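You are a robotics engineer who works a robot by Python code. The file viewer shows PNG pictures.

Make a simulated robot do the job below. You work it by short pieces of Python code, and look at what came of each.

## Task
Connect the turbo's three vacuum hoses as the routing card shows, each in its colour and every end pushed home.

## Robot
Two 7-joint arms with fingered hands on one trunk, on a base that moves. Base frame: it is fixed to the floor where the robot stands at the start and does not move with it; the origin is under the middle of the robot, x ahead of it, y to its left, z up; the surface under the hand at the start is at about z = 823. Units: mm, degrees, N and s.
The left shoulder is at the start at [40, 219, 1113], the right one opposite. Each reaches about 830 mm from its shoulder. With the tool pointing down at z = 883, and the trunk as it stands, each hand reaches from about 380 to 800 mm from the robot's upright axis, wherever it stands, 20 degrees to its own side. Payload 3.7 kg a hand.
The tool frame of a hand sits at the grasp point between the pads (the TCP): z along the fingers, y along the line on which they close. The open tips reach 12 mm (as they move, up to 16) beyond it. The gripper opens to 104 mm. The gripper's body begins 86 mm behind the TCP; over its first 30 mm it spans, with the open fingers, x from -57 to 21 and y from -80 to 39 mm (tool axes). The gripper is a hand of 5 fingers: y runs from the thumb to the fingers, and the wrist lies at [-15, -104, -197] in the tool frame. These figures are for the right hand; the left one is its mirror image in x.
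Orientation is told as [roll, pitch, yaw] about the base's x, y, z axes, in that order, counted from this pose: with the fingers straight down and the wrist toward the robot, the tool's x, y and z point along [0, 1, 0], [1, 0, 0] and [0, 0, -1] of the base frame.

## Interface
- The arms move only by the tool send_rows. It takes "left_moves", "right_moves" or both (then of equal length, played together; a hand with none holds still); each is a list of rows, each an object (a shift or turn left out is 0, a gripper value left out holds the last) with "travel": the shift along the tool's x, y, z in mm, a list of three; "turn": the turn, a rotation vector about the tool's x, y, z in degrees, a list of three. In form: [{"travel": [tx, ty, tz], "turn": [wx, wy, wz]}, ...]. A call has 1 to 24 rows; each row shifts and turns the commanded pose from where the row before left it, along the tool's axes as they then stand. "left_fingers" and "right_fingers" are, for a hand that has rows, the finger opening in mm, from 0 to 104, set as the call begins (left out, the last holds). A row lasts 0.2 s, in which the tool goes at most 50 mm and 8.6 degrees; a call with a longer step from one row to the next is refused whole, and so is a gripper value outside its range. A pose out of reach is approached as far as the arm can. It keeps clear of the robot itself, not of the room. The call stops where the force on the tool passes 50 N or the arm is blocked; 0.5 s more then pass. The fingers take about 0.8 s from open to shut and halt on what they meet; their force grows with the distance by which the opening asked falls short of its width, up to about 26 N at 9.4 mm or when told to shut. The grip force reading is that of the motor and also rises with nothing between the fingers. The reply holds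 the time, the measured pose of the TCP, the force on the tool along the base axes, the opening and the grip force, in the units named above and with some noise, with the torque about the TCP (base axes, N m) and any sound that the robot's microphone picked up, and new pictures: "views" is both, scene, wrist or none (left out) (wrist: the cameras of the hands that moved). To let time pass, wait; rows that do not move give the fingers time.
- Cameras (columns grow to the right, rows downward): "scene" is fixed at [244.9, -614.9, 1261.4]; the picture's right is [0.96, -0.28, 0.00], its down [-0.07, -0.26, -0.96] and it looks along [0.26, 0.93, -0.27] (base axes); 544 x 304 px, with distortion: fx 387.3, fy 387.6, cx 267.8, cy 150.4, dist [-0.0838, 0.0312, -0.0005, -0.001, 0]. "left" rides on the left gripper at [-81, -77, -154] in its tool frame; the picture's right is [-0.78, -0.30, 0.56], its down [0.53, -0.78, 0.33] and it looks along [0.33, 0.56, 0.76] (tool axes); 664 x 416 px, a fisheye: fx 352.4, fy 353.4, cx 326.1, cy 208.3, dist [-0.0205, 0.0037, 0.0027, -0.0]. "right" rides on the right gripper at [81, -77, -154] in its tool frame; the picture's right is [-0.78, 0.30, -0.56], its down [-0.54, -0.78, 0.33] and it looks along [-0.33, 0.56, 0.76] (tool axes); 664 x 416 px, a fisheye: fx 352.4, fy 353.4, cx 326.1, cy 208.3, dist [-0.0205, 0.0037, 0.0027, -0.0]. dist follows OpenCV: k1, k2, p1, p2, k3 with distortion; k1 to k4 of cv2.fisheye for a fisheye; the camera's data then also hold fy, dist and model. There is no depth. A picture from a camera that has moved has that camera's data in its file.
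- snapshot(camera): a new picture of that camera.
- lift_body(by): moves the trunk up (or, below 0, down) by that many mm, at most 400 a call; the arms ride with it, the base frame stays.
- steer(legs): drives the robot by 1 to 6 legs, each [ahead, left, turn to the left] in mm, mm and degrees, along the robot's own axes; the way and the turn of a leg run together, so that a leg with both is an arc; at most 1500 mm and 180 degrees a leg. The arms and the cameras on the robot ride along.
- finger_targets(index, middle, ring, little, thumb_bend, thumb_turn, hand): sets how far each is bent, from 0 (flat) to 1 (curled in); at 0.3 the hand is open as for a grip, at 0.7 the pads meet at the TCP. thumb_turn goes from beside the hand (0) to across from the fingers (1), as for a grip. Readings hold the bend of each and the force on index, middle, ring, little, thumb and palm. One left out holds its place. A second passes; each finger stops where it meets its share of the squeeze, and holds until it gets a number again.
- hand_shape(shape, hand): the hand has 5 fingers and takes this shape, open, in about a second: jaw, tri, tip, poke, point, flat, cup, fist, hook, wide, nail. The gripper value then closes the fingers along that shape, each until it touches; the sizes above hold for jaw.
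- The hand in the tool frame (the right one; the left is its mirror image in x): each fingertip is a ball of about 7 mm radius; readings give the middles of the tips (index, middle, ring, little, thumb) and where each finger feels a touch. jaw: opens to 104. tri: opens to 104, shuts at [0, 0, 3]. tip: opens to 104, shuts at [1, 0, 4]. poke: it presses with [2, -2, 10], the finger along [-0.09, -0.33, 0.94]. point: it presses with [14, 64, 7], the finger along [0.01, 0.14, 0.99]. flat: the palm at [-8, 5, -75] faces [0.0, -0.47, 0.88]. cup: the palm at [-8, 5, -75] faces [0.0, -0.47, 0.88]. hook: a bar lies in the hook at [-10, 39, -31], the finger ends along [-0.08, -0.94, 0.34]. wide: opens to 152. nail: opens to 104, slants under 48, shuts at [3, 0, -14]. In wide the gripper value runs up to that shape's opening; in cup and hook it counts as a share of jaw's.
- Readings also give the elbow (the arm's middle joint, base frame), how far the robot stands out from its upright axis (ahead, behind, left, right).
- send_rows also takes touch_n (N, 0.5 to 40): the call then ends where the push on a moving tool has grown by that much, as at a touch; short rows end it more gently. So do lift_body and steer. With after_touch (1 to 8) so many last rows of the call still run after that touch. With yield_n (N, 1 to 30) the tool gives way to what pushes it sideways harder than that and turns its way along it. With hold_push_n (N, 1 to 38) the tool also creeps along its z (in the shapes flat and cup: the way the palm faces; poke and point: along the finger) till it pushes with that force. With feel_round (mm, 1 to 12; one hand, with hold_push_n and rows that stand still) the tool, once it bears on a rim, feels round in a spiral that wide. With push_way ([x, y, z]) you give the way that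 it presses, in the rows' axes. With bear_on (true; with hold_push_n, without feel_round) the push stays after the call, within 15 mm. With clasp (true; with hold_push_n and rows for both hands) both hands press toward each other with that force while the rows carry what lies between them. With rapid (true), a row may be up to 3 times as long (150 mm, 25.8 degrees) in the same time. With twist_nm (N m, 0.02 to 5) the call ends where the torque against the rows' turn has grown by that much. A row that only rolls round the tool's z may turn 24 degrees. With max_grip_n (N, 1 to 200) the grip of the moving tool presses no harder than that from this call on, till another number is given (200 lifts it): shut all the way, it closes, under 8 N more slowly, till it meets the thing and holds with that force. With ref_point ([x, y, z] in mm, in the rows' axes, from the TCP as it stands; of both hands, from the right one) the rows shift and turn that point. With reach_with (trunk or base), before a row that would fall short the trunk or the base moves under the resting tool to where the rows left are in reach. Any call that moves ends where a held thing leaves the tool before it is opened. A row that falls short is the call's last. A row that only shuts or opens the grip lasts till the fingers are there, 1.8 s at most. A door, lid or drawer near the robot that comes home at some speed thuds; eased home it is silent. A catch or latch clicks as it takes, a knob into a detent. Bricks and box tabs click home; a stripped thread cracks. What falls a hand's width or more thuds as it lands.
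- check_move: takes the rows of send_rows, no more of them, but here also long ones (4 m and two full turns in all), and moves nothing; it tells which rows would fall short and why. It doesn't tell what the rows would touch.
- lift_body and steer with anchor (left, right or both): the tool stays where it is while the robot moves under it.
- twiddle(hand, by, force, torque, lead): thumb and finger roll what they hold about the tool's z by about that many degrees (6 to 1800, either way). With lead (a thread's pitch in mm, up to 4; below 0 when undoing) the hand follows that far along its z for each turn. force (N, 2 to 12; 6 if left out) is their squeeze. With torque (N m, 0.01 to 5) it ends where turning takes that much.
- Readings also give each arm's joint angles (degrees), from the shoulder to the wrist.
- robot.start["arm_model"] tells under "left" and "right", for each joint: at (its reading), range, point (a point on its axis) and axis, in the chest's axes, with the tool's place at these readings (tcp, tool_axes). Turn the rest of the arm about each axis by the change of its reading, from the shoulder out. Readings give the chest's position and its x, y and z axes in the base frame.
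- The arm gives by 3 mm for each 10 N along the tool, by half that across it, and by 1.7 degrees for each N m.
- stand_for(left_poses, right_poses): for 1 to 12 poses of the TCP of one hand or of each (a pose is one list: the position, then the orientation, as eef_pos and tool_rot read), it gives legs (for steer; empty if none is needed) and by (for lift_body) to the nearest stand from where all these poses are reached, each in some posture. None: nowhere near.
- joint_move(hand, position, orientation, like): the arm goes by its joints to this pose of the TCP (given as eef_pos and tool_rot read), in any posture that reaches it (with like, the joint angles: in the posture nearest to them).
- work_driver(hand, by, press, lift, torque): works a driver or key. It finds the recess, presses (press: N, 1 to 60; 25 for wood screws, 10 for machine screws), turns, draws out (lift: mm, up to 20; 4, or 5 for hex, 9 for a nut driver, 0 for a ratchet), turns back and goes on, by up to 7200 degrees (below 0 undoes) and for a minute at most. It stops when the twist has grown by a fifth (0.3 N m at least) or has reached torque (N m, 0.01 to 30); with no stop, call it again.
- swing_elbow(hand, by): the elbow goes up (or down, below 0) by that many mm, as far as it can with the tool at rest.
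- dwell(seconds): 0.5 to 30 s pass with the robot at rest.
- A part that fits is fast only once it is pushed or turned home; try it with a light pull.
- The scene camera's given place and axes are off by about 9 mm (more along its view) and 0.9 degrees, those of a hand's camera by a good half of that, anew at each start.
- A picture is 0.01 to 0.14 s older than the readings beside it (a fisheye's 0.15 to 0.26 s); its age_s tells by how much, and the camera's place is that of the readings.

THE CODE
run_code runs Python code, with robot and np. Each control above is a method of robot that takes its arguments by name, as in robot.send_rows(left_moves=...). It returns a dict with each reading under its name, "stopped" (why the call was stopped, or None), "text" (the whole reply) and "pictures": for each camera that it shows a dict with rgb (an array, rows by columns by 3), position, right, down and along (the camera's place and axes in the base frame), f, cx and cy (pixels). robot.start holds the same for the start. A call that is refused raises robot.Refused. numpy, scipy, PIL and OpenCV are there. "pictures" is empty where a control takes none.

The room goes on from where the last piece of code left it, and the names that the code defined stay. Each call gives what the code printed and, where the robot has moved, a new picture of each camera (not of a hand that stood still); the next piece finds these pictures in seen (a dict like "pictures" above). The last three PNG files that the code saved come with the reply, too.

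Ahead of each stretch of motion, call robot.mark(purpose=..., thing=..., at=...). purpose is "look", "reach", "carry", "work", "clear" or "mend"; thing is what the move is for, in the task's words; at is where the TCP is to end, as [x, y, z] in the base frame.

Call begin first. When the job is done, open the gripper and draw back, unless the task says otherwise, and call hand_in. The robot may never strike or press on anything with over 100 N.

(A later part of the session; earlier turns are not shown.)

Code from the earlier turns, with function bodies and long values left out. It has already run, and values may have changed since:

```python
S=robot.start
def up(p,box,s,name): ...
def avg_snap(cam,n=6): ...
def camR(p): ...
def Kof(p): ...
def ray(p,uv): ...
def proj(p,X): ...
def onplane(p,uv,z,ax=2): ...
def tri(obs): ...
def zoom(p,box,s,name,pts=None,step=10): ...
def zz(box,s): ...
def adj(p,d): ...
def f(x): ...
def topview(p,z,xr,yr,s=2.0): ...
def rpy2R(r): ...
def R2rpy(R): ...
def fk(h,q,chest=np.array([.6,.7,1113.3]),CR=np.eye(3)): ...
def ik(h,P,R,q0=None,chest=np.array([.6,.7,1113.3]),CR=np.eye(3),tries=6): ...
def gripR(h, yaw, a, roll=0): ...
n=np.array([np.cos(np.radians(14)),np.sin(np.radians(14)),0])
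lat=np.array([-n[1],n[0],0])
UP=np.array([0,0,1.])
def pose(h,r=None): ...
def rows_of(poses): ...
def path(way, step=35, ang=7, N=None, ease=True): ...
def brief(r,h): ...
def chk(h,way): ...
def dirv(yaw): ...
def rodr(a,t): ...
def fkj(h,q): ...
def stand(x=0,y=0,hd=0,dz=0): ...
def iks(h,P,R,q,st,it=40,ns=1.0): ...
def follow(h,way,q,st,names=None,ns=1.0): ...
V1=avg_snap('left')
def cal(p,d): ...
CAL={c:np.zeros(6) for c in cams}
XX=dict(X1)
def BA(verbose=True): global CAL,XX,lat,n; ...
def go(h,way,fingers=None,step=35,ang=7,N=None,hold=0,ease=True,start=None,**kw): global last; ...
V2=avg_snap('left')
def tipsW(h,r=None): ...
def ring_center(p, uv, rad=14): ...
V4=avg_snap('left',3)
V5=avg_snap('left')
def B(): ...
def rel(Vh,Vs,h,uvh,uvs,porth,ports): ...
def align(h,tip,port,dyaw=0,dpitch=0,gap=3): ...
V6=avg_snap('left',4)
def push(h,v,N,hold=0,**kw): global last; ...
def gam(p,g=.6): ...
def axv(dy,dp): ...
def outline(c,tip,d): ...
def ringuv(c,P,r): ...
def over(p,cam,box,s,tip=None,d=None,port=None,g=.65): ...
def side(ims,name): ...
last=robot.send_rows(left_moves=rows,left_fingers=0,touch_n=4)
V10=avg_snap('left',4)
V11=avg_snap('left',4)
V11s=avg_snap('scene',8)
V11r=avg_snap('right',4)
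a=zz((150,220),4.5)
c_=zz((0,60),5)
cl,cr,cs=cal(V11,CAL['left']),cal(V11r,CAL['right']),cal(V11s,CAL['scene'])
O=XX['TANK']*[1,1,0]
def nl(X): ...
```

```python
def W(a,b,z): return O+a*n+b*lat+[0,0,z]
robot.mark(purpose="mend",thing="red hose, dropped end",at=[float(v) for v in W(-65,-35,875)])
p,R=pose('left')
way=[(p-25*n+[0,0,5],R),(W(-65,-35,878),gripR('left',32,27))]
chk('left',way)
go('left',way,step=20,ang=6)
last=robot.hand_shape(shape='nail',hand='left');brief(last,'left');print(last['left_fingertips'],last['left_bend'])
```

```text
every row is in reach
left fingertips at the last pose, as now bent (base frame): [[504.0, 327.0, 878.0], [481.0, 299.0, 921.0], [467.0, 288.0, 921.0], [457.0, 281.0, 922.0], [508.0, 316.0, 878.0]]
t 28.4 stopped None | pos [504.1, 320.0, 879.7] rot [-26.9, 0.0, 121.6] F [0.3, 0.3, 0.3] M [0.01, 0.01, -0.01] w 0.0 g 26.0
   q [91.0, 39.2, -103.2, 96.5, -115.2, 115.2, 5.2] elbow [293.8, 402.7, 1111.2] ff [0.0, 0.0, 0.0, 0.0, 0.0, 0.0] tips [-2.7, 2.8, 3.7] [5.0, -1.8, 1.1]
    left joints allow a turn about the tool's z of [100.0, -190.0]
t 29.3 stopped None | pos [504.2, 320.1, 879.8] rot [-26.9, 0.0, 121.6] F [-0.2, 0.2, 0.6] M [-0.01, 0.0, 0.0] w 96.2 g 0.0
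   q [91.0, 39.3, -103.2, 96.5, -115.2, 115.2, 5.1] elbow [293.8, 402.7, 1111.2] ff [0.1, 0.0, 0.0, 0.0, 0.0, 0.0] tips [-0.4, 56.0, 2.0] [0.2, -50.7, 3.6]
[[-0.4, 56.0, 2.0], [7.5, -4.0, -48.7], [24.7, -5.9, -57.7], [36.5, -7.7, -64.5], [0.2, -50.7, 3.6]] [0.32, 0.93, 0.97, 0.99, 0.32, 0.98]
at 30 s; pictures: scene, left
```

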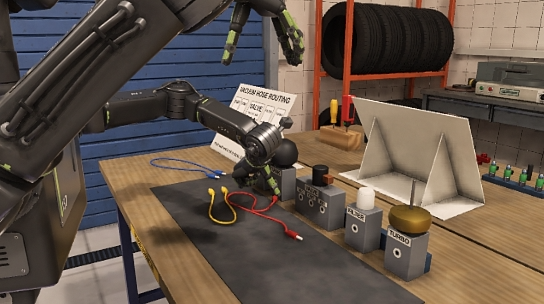

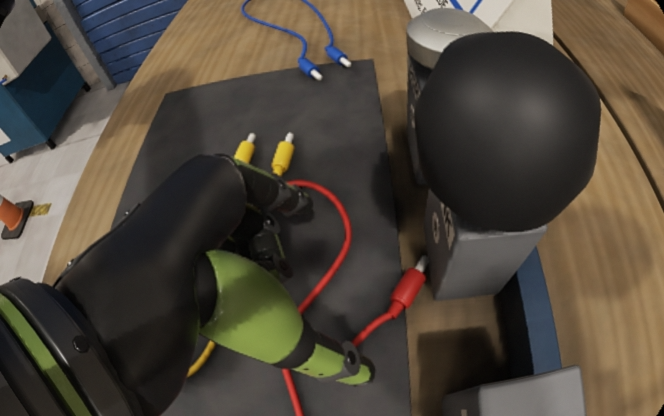

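```python
go('left',[(W(-45,-45,852),gripR('left',26,25))],fingers=24,N=5,hold=2)
print(last['left_fingertips'],last['left_bend'])
V12=avg_snap('left',4);V12s=avg_snap('scene',8);V12r=avg_snap('right',4)
zoom(gam(V12),(200,150,460,380),5,'a.png',step=20,pts=proj(cal(V12,CAL['left']),tipsW('left')));zoom(gam(V12s),(225,140,315,225),12,'b.png',pts=proj(cal(V12s,CAL['scene']),tipsW('left')))
```

```text
t 31.4 stopped None | pos [528.5, 312.3, 851.8] rot [-25.1, -0.1, 116.4] F [0.8, 0.8, 1.3] M [0.04, -0.01, 0.01] w 25.2 g 0.1
   q [94.8, 35.2, -112.9, 91.1, -112.8, 105.0, 0.7] elbow [309.6, 386.7, 1128.3] ff [0.1, 0.1, 0.0, 0.0, 0.0, 0.1] tips [-2.7, 17.4, -14.9] [-2.7, -20.7, -14.9]
    left_mean force [-0.13, -0.02, 0.0]
    right_mean force [-0.09, 0.1, 0.04]
    left joints allow a turn about the tool's z of [90.0, -190.0]
[[-2.7, 17.4, -14.9], [7.5, -4.0, -48.7], [25.4, -7.8, -54.3], [36.8, -8.3, -62.1], [-2.7, -20.7, -14.9]] [0.72, 0.93, 0.95, 0.96, 0.5, 1.0]
at 31 s; pictures: scene, left, a.png, b.png
```

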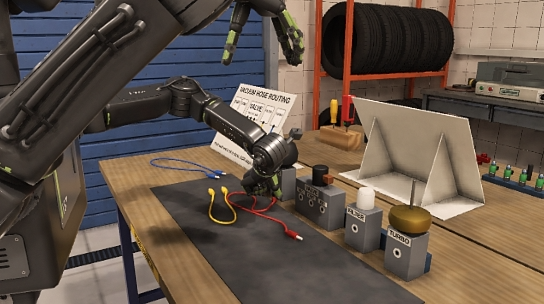

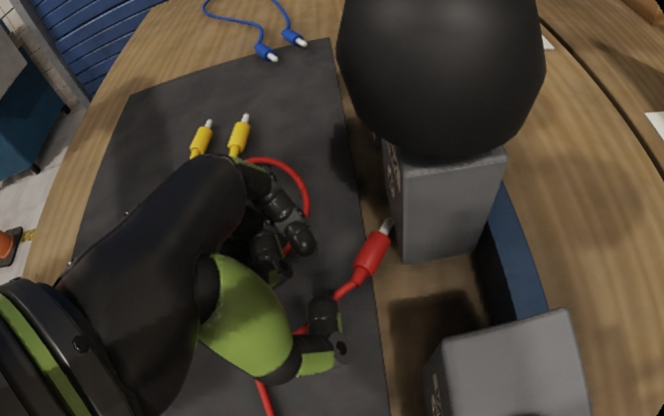

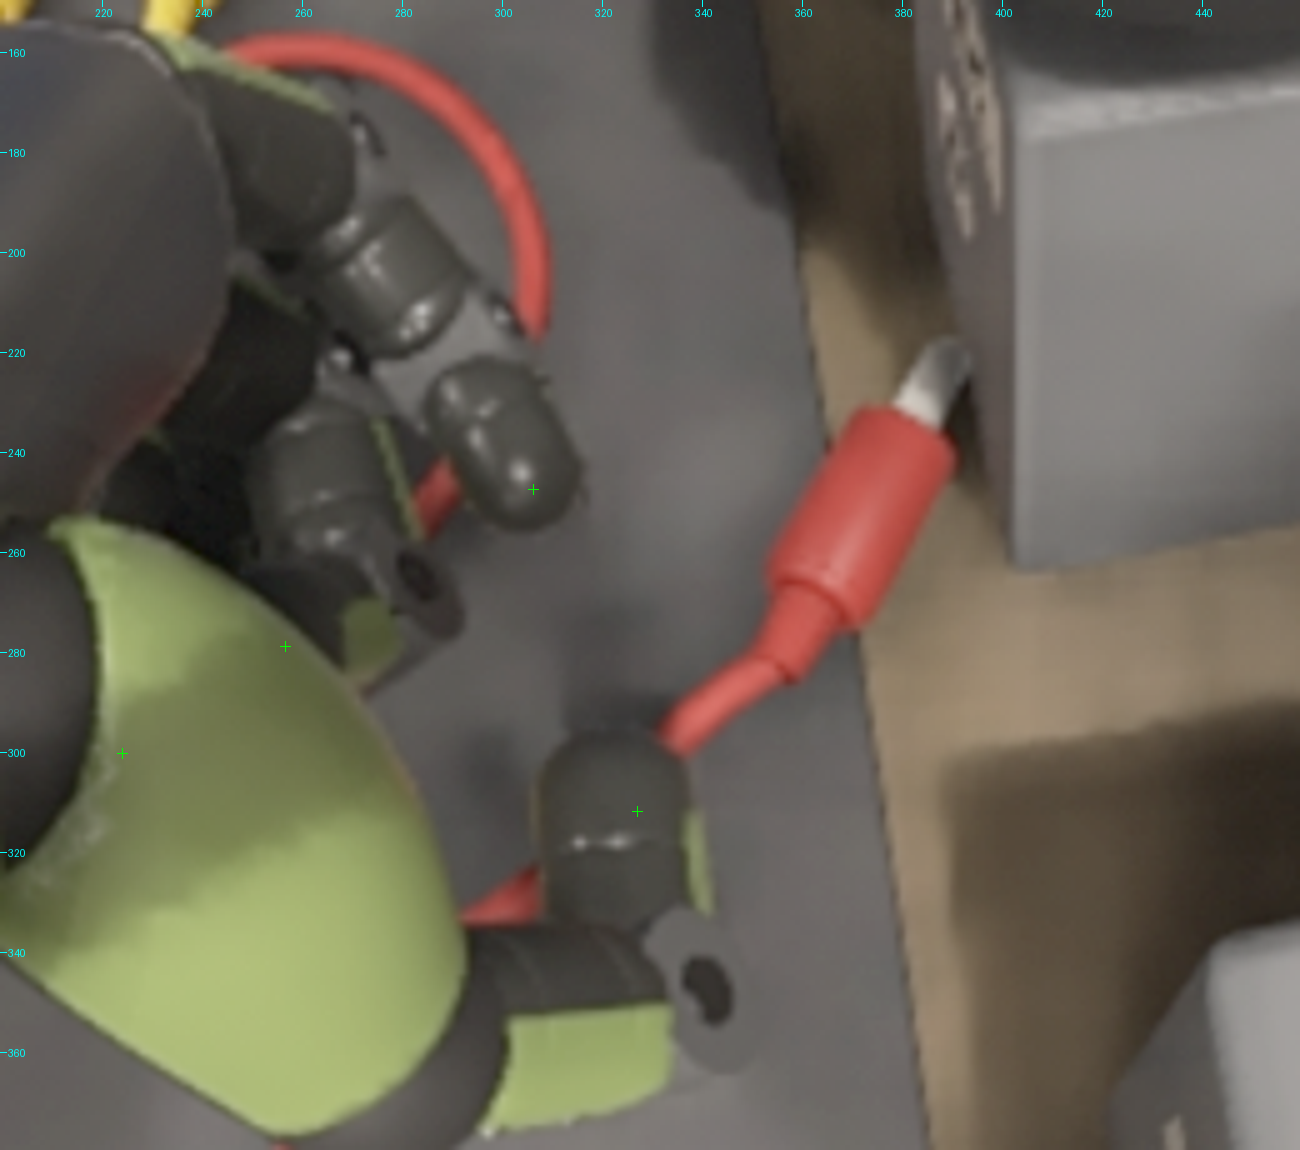

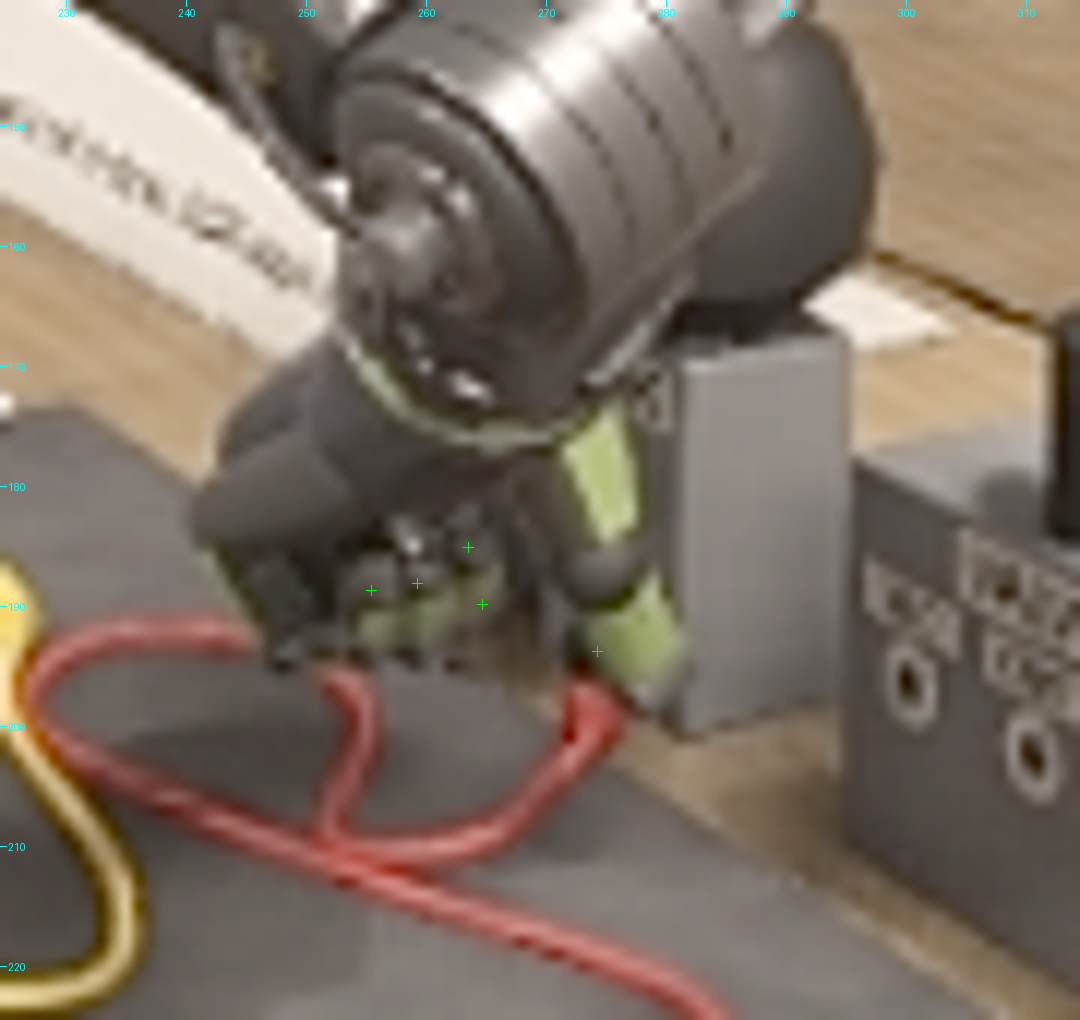

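```python
a=zz((200,150),5);cl=cal(V12,CAL['left'])
for k,uv in dict(h=a(715,705),rel=a(785,670),back=a(815,598),sh=a(918,415),tip=a(950,340)).items(): print(k,nl(onplane(cl,uv,829 if k=='h' else 830.5)))
H=onplane(cl,a(722,700),829);H[2]=830.5
midN=np.array([-2.7,-1.6,-14.9])
p,R=pose('left');R=gripR('left',27,22)
Pt=H-R@midN;print(Pt,nl(Pt))
robot.mark(purpose="mend",thing="red hose, draw dropped end off the block",at=[float(v) for v in Pt])
go('left',[(Pt+[0,0,12],R),(Pt+[0,0,-3],R)],fingers=20,step=4,touch_n=2.5)
print(tipsW('left'))
V13=avg_snap('left',3);zoom(gam(V13),(230,180,430,380),5,'a.png',step=20)
```

```text
h [-39.29 -44.26 829.  ]
rel [-30.17 -41.69 830.5 ]
back [-25.33 -32.9  830.5 ]
sh [ -8.71 -10.05 830.5 ]
tip [ -2.65   0.17 830.5 ]
[535.97 319.57 815.67] [-35.73 -41.5  815.67]
t 34.4 stopped stopped in row 12 (left hand): the force on the tool changed by as much as was asked; the commanded pose now lies on the row's line, as far along as the tool got | pos [536.3, 320.6, 817.0] rot [-22.2, 0.2, 116.8] F [-0.1, 0.0, -0.6] M [-0.01, 0.01, 0.02] w 19.1 g 0.0
   q [91.0, 34.0, -113.3, 84.9, -112.9, 101.1, -2.6] elbow [314.0, 380.9, 1109.1] ff [0.0, 0.1, 0.1, 0.0, 0.0, 0.0] tips [-2.9, 17.0, -12.5] [-2.9, -18.0, -14.2]
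    left joints allow a turn about the tool's z of [90.0, -200.0]
    stopped in row 12 (left hand) the force on the tool changed by as much as was asked; the commanded pose now lies on the row's line, as far along as the tool got
[[526.8  334.89 829.61]
 [514.24 305.69 857.65]
 [500.45 293.91 857.7 ]
 [490.29 287.78 860.23]
 [542.   303.37 831.31]]
at 34 s; pictures: scene, left, a.png
```

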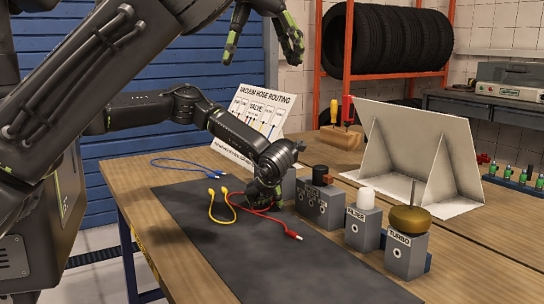

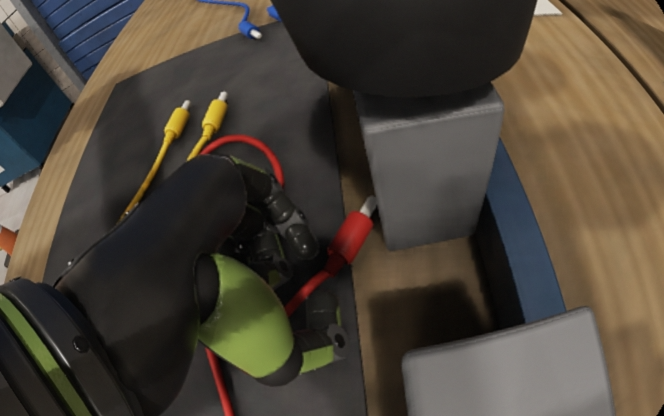

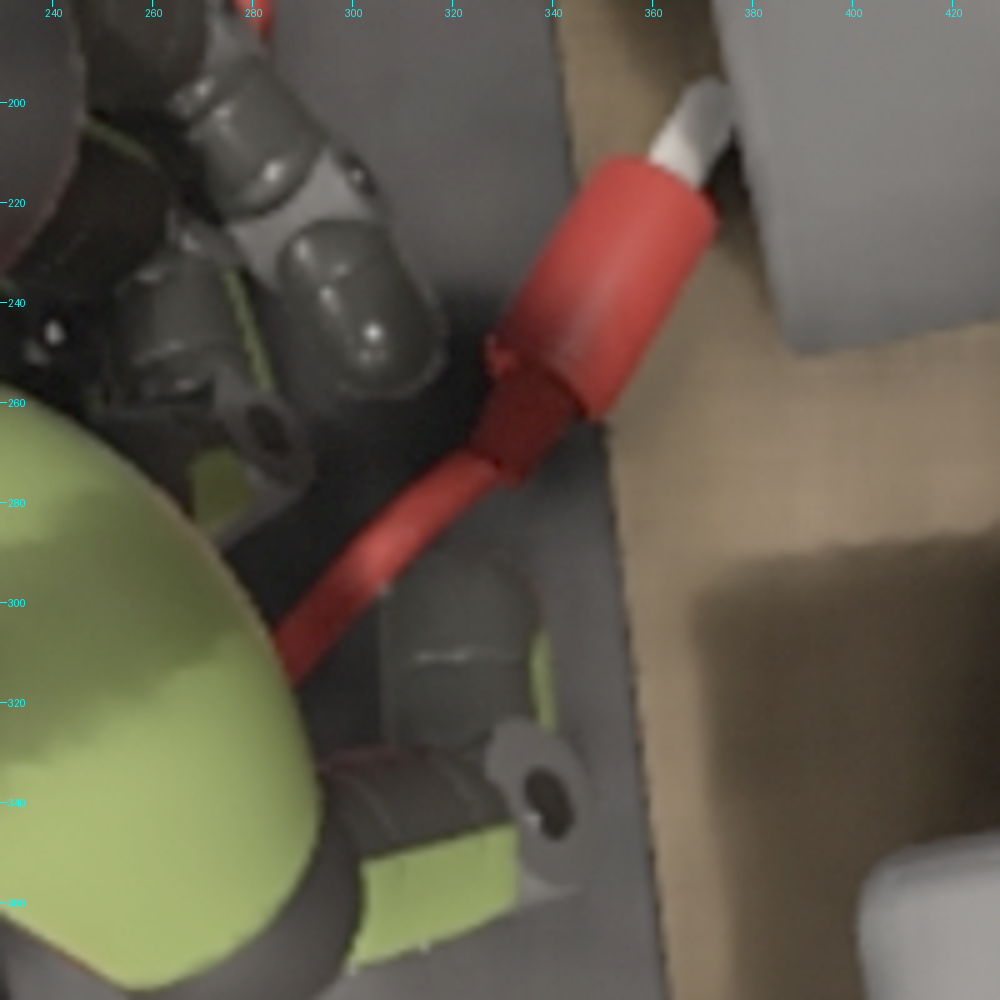

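```python
p,R=pose('left')
last=robot.send_rows(left_moves=[dict(travel=[0,0,0])]*5,left_fingers=0,max_grip_n=5,hold_push_n=2,push_way=[float(v) for v in R.T@-UP]);brief(last,'left')
V14=avg_snap('left',3);zoom(gam(V14),(230,180,430,380),5,'a.png',step=20)
```

```text
t 36.9 stopped None | pos [536.3, 320.9, 816.6] rot [-22.2, 0.2, 116.9] F [1.5, 0.6, 2.0] M [0.02, -0.02, 0.05] w 0.3 g 4.7
   q [91.0, 34.0, -113.3, 84.8, -112.9, 101.0, -2.6] elbow [314.5, 383.0, 1105.9] ff [0.4, 0.1, 0.0, 0.0, 1.4, 0.1] tips [-3.7, 5.5, -12.8] [-1.8, -11.3, -14.5]
    left_mean force [0.35, -0.11, 1.62]
    left_touch [[1.5, 8.2, -7.3], None, None, None, [1.6, -4.8, -7.0]]
    right_mean force [-0.23, 0.25, 0.04]
    left joints allow a turn about the tool's z of [90.0, -200.0]
at 37 s; pictures: scene, left, a.png
```

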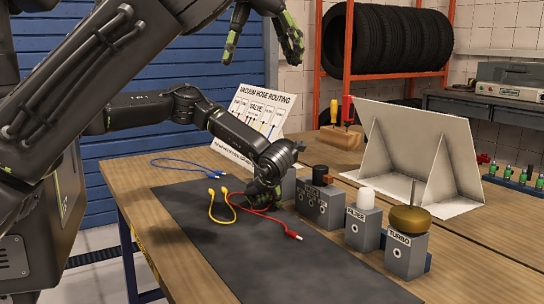

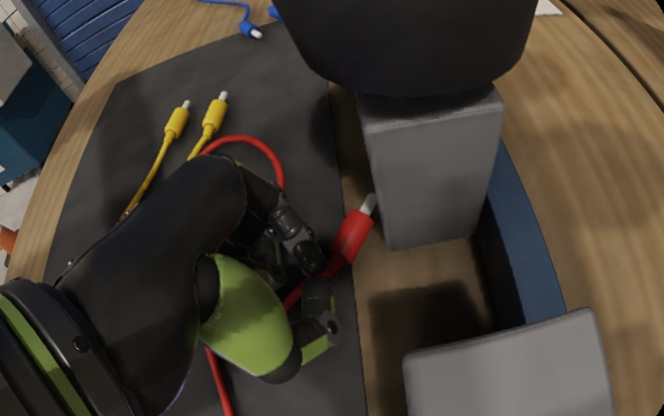

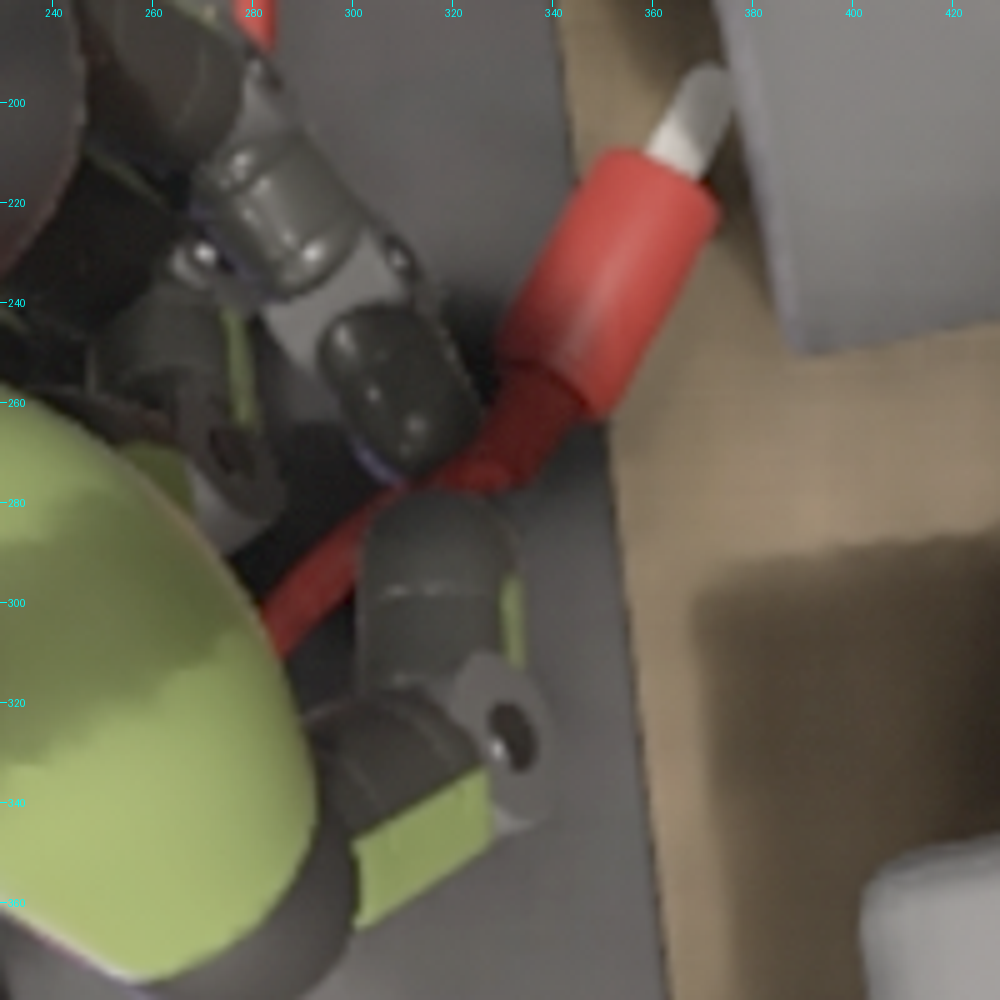

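```python
p,R=pose('left')
v=R.T@(-52*n+2*lat)/8
last=robot.send_rows(left_moves=[dict(travel=[float(x) for x in v])]*8,hold_push_n=1.5,push_way=[float(v) for v in R.T@-UP]);brief(last,'left')
V15=avg_snap('left',3);zoom(gam(V15),(230,180,430,380),5,'a.png',step=20)
```

```text
t 38.9 stopped None | pos [485.5, 310.5, 817.5] rot [-22.2, 0.2, 116.8] F [1.4, -0.1, 1.1] M [0.01, 0.04, 0.01] w 0.1 g 5.3
   q [91.2, 38.3, -113.3, 98.2, -112.5, 104.8, 6.2] elbow [298.1, 401.1, 1109.3] ff [0.3, 0.0, 0.0, 0.0, 0.6, 0.0] tips [-3.7, 5.5, -12.8] [-1.8, -11.3, -14.5]
    left_touch [[0.1, 7.8, -7.2], None, None, None, [1.1, -5.5, -7.1]]
    left joints allow a turn about the tool's z of [90.0, -190.0]
at 39 s; pictures: scene, left, a.png
```

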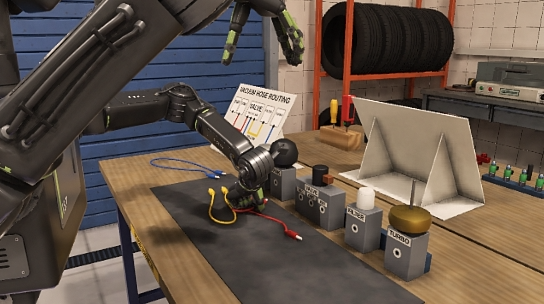

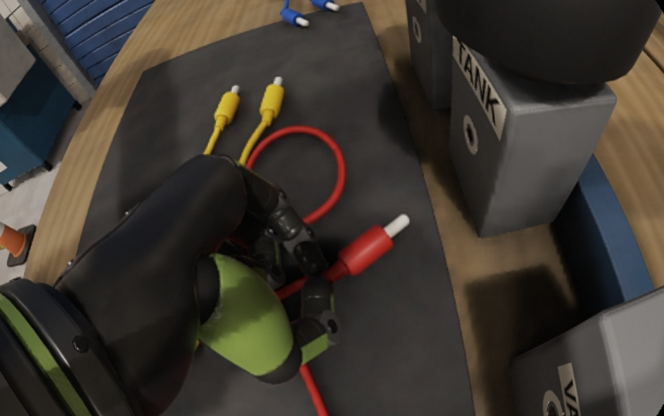

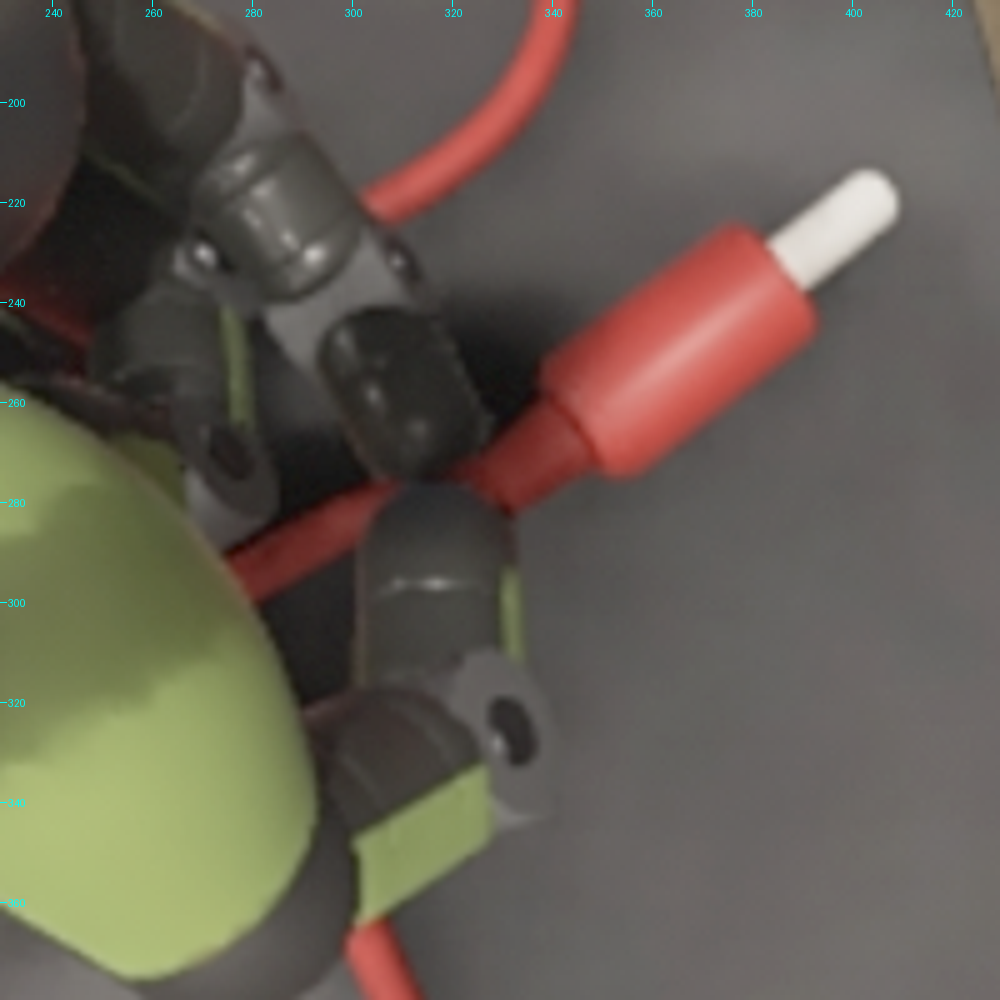

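```python
V15=avg_snap('left',8);cl=cal(V15,CAL['left']);a=zz((230,180),5)
def fitflat(c,pts,z=830):
    # pts: pixel points on the two long edges of the body, and on its shoulder
    pass
tp=onplane(cl,a(888,182),830);bk=onplane(cl,a(580,428),830);d=tp-bk;yw=np.degrees(np.arctan2(d[1],d[0]));print(tp,bk,np.linalg.norm(d),yw,nl(tp),nl(bk))
over(V15,'left',(290,190,430,310),8,tp,d/np.linalg.norm(d)).save('a.png')
p,R=pose('left')
for pit in (22,28):
    Rg=gripR('left',yw,pit);Pt=bk-5.5*dirv(yw)+[0,0,1.5]-Rg@midN
    chk('left',[(p+[0,0,12],R),(Pt+[0,0,12],Rg),(Pt,Rg)])
    print(iks('left',Pt,Rg,last['left_joint angles'],stand())[:3])
```

```text
[527.99 345.88 830.  ] [498.3  316.08 830.  ] 42.0682611366984 45.10383148673142 [-37.07 -14.04 830.  ] [-73.12 -35.72 830.  ]
every row is in reach
left fingertips at the last pose, as now bent (base frame): [[491.0, 318.0, 829.0], [478.0, 293.0, 866.0], [466.0, 278.0, 866.0], [458.0, 269.0, 866.0], [501.0, 305.0, 830.0]]
(array([  94.61,   30.52, -120.79,   82.94,  -96.63,  102.02,   13.98]), np.float64(7.411475059146425e-13), np.float64(12.97743801523825))
every row is in reach
left fingertips at the last pose, as now bent (base frame): [[491.0, 318.0, 830.0], [475.0, 290.0, 863.0], [464.0, 276.0, 861.0], [456.0, 267.0, 860.0], [501.0, 305.0, 830.0]]
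(array([  94.6 ,   29.44, -122.44,   85.23,  -99.85,  102.31,   20.11]), np.float64(6.042538309847401e-13), np.float64(12.691608993516226))
at 39 s; pictures: scene, a.png
```

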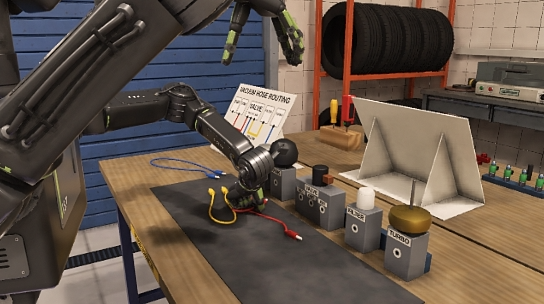

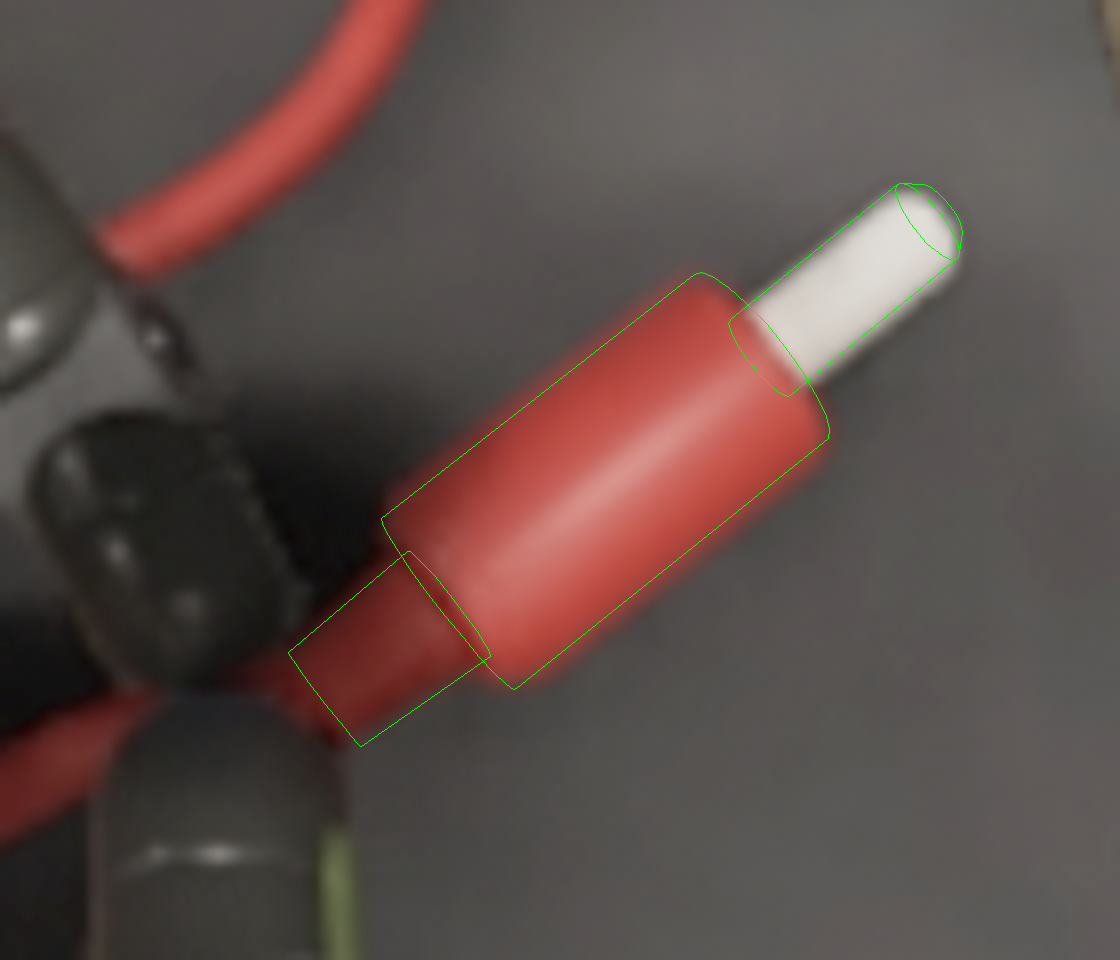

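```python
p,R=pose('left')
# tool pose that goes with the averaged picture
CT={'left':(np.array([-81,-77,-154.]),),'right':(np.array([81,-77,-154.]),)}
def mount(h):
    c=S['pictures'][h];p0=np.array(S[h+'_eef_pos']);R0_=rpy2R(S[h+'_tool_rot']);return R0_.T@(c['position']-p0),R0_.T@camR(c)
MT={h:mount(h) for h in ['left','right']}
def toolpose(V,h):
    t,Rc=MT[h];Rt=camR(V)@Rc.T;return V['position']-Rt@t,Rt
p,R=toolpose(V15,'left');print(p,pose('left')[0])
pin=onplane(cl,a(425,482),831);PIN=R.T@(pin-p);print('pinch centre in tool',PIN)
Rg=gripR('left',yw,24);Pt=bk-6*dirv(yw)+[0,0,1]-Rg@PIN;print(Pt)
robot.mark(purpose="mend",thing="red hose, regrip at the collar",at=[float(v) for v in Pt])
p,R=pose('left')
last=robot.send_rows(left_moves=[dict(travel=[float(v) for v in R.T@UP*1.0])]*2,left_fingers=21,max_grip_n=12)
go('left',[(Pt+[0,0,3],Rg)],N=4,hold=2)
V16=avg_snap('left',4);zoom(gam(V16),(230,180,430,380),5,'a.png',step=20)
```

```text
[483.88 314.81 817.72] [485.5 310.5 817.5]
pinch centre in tool [ -1.96  -5.34 -13.52]
[492.9  318.23 817.85]
t 41.5 stopped None | pos [492.9, 317.8, 822.3] rot [-23.7, 0.0, 135.1] F [0.6, 0.2, 0.7] M [0.01, -0.03, 0.02] w 21.6 g 0.1
   q [94.4, 32.2, -117.8, 86.0, -99.1, 105.4, 16.2] elbow [318.4, 374.2, 1118.0] ff [0.0, 0.0, 0.2, 0.0, 0.1, 0.0] tips [-2.9, 17.4, -13.0] [-2.8, -18.0, -15.6]
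    left_mean force [0.19, 0.08, 0.0]
    right_mean force [0.02, 0.05, 0.12]
    left joints allow a turn about the tool's z of [120.0, -170.0]
at 42 s; pictures: scene, left, a.png
```

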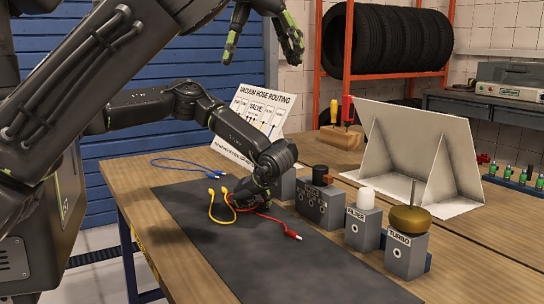

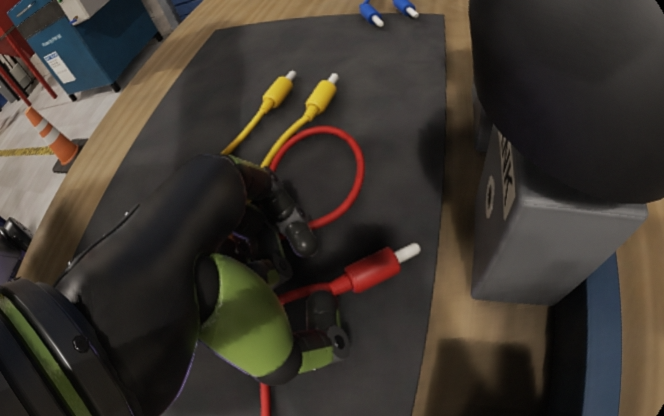

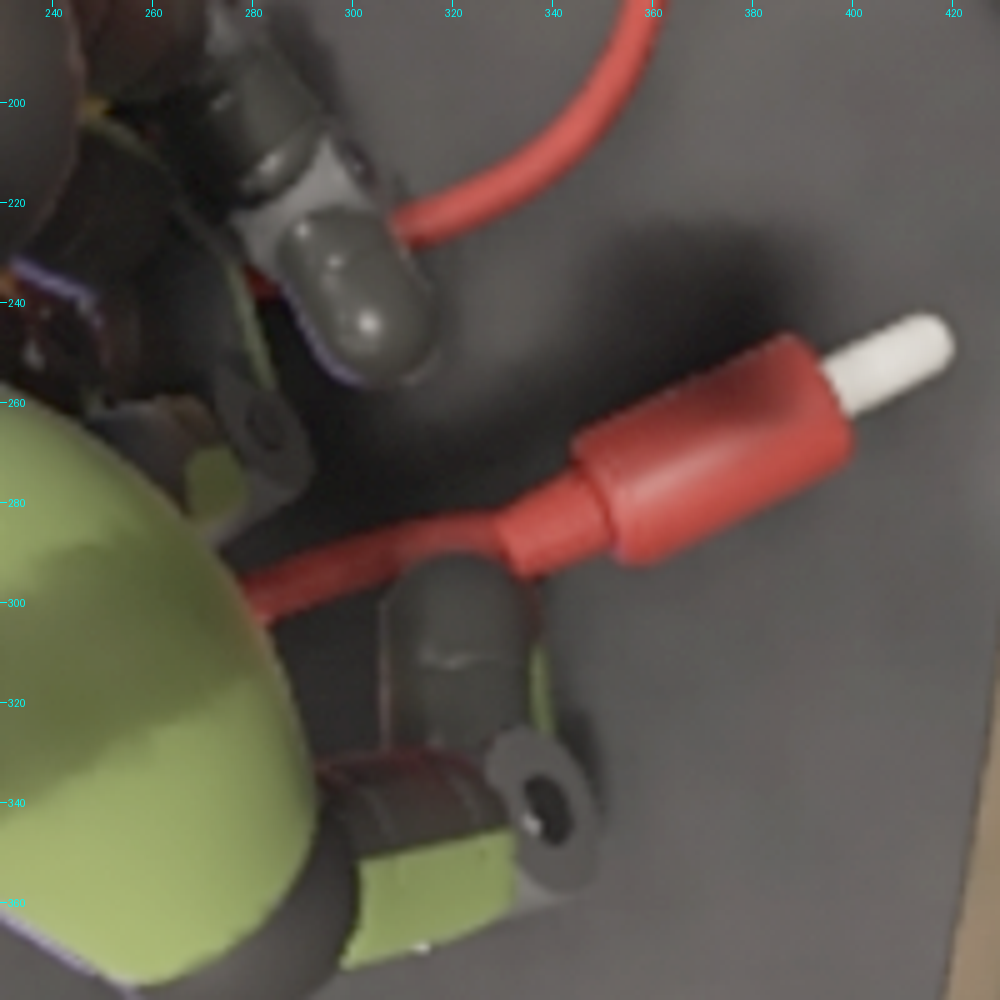

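```python
print(MT['left'][0],MT['right'][0])
for V,pp,rr in [(V1,[523.0,170.3,967.2],[-35.1,.3,25.1]),(V2,[560.8,147.2,858.5],[-35.1,-.3,25.1]),(V4,[564.1,146.1,835.1],[-34.9,.3,24.1]),(V5,[515.6,362.1,874.5],[-35.2,20.1,103.9]),(V6,[526.8,361,873.1],[-38.2,19.9,104.8]),(V12,[528.5,312.3,851.8],[-25.1,-.1,116.4]),(V15,[485.5,310.5,817.5],[-22.2,.2,116.8]),(V16,[492.9,317.8,822.3],[-23.7,0,135.1])]:
    Rr_=rpy2R(rr);print(Rr_.T@(V['position']-pp),np.round(Rr_.T@V['along'],3),np.round(Rr_.T@V['right'],3))
for i in range(4):
    q=robot.snapshot(camera='left')['pictures']['left'];print(q['position'],q['along'])
cl=cal(V16,CAL['left'])
tp=onplane(cl,a(948,333),830);bk=onplane(cl,a(602,503),830);d=tp-bk;yw=np.degrees(np.arctan2(d[1],d[0]));print(tp,bk,np.linalg.norm(d),yw,nl(tp),nl(bk))
print(onplane(cl,a(425,482),836),tipsW('left')[[0,4]])
```

```text
[ -80.3   -80.54 -153.42] [  81.5   -77.24 -154.74]
[ -80.78  -78.79 -154.18] [0.33 0.56 0.76] [-0.78 -0.3   0.56]
[ -80.7   -79.   -154.76] [0.34 0.55 0.76] [-0.78 -0.3   0.56]
[ -80.54  -78.54 -155.84] [0.34 0.56 0.76] [-0.78 -0.29  0.56]
[ -81.46  -78.84 -155.22] [0.33 0.56 0.76] [-0.78 -0.29  0.56]
[ -80.99  -74.7  -157.64] [0.34 0.55 0.76] [-0.78 -0.3   0.56]
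[ -81.05  -75.48 -155.65] [0.34 0.56 0.76] [-0.78 -0.3   0.56]
[ -80.55  -75.58 -153.8 ] [0.34 0.55 0.76] [-0.78 -0.29  0.56]
[ -80.33  -74.83 -155.53] [0.33 0.56 0.76] [-0.78 -0.29  0.56]
[553.7 272.8 997. ] [-0.39  0.39 -0.83]
[553.7 272.8 997. ] [-0.39  0.39 -0.83]
[553.7 272.8 997. ] [-0.39  0.39 -0.83]
[553.7 272.8 997. ] [-0.39  0.39 -0.83]
[531.93 353.92 830.  ] [505.62 322.47 830.  ] 41.000436077635555 50.074818962129996 [-31.29  -7.2  830.  ] [-64.46 -31.3  830.  ]
[489.41 315.61 836.  ] [[478.76 328.26 835.37]
 [503.03 302.47 837.71]]
at 42 s; pictures: none, as the robot has not moved
```

```python
MT['left']=(np.array([-81,-77,-154.]),MT['left'][1]);MT['right']=(np.array([81,-77,-154.]),MT['right'][1])
def orth(M):
    u,s,vt=np.linalg.svd(M);return u@vt
Rs_=[rpy2R(rr).T@camR(V) for V,rr in [(V1,[-35.1,.3,25.1]),(V2,[-35.1,-.3,25.1]),(V4,[-34.9,.3,24.1]),(V5,[-35.2,20.1,103.9]),(V6,[-38.2,19.9,104.8]),(V12,[-25.1,-.1,116.4]),(V15,[-22.2,.2,116.8]),(V16,[-23.7,0,135.1])]]
MT['left']=(MT['left'][0],orth(np.mean(Rs_,0)))
p,R=toolpose(V15,'left');pin=onplane(cal(V15,CAL['left']),a(425,482),831);PIN=R.T@(pin-p);print('PIN',PIN,p)
p,R=toolpose(V16,'left');print(p,p+R@PIN)
Rg=gripR('left',yw,24);Pt=bk-6.5*dirv(yw)+[0,0,1]-Rg@(PIN+[0,0.8,0]);print(Pt)
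go('left',[(Pt+[0,0,4],Rg),(Pt+[0,0,-3],Rg)],start=(p,R),step=3,ang=2,touch_n=2.5)
V17=avg_snap('left',4);zoom(gam(V17),(230,180,430,380),5,'a.png',step=20,pts=[a(425,482)])
```

```text
PIN [ -2.92  -1.9  -13.9 ] [484.74 311.4  817.02]
[490.67 318.71 823.43] [489.95 315.29 837.33]
[502.52 320.48 817.11]
t 43.5 stopped stopped in row 8 (left hand): the force on the tool changed by as much as was asked; the commanded pose now lies on the row's line, as far along as the tool got | pos [504.8, 320.2, 819.6] rot [-24.1, -0.2, 140.0] F [1.2, 0.5, 0.5] M [-0.03, 0.08, 0.0] w 20.5 g 0.1
   q [92.8, 29.6, -117.0, 78.8, -97.3, 106.2, 16.3] elbow [325.9, 359.0, 1114.3] ff [0.0, 0.0, 0.0, 0.1, 0.1, 0.1] tips [-2.0, 18.1, -12.8] [-2.8, -18.0, -15.6]
    left joints allow a turn about the tool's z of [130.0, -170.0]
    stopped in row 8 (left hand) the force on the tool changed by as much as was asked; the commanded pose now lies on the row's line, as far along as the tool got
at 44 s; pictures: scene, left, a.png
```

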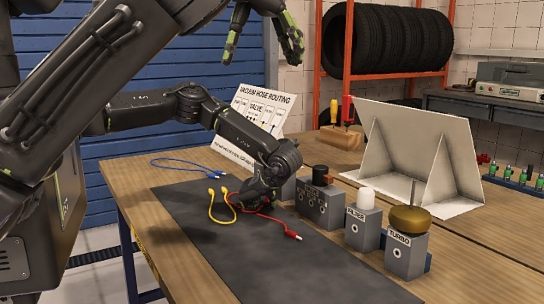

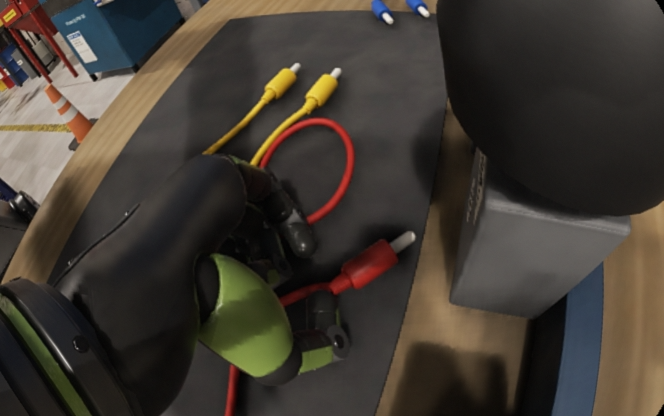

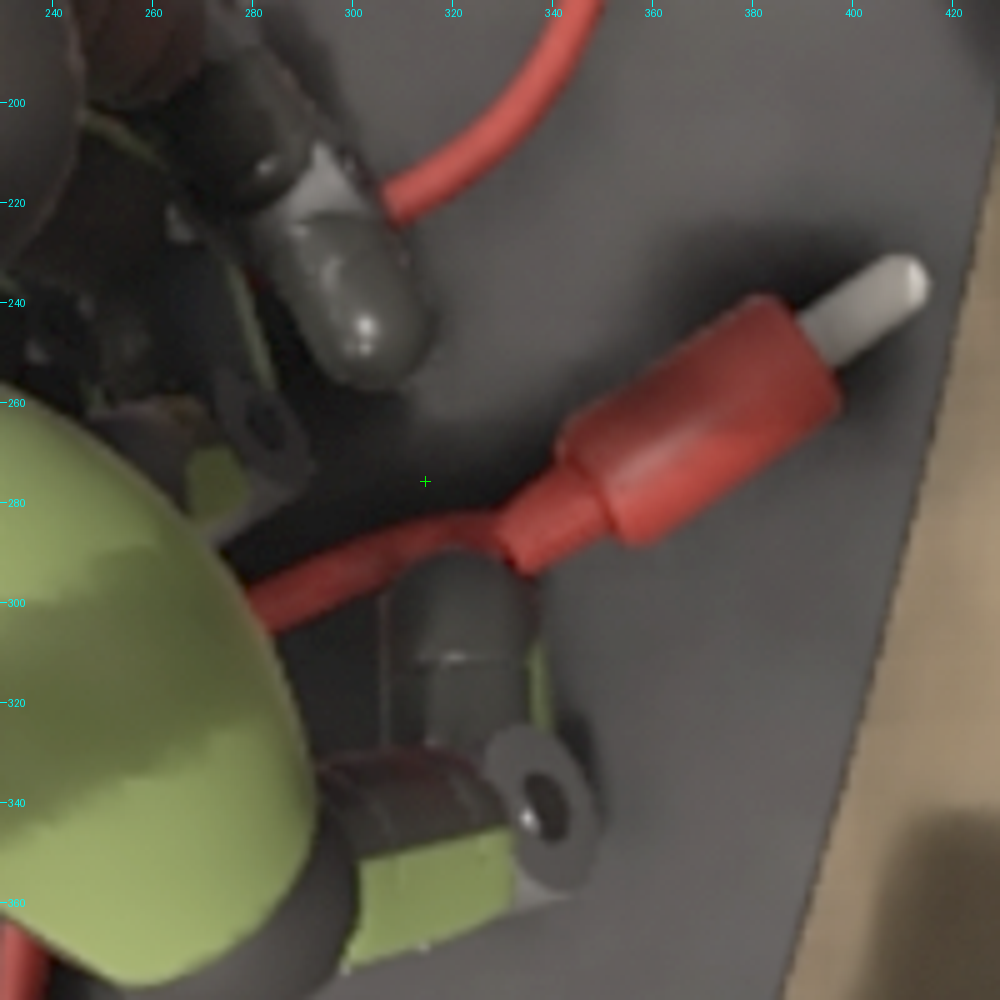

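```python
V17r=avg_snap('right',4);V17s=avg_snap('scene',6)
cl=cal(V17,CAL['left'])
tp=onplane(cl,a(923,273),830);bk=onplane(cl,a(590,492),830);d=tp-bk;yw=np.degrees(np.arctan2(d[1],d[0]));print(tp,bk,np.linalg.norm(d),yw,nl(tp),nl(bk))
side([topview(cl,827,(380,620),(200,460),3.2),topview(cal(V17r,CAL['right']),827,(380,620),(200,460),3.2)],'a.png')
zoom(gam(V17s),(195,120,335,250),9,'b.png')
```

```text
[536.52 362.5  830.  ] [517.27 324.74 830.  ] 42.391257363293185 62.99203690078217 [-24.75   0.01 830.  ] [-52.61 -31.94 830.  ]
at 44 s; pictures: a.png, b.png
```

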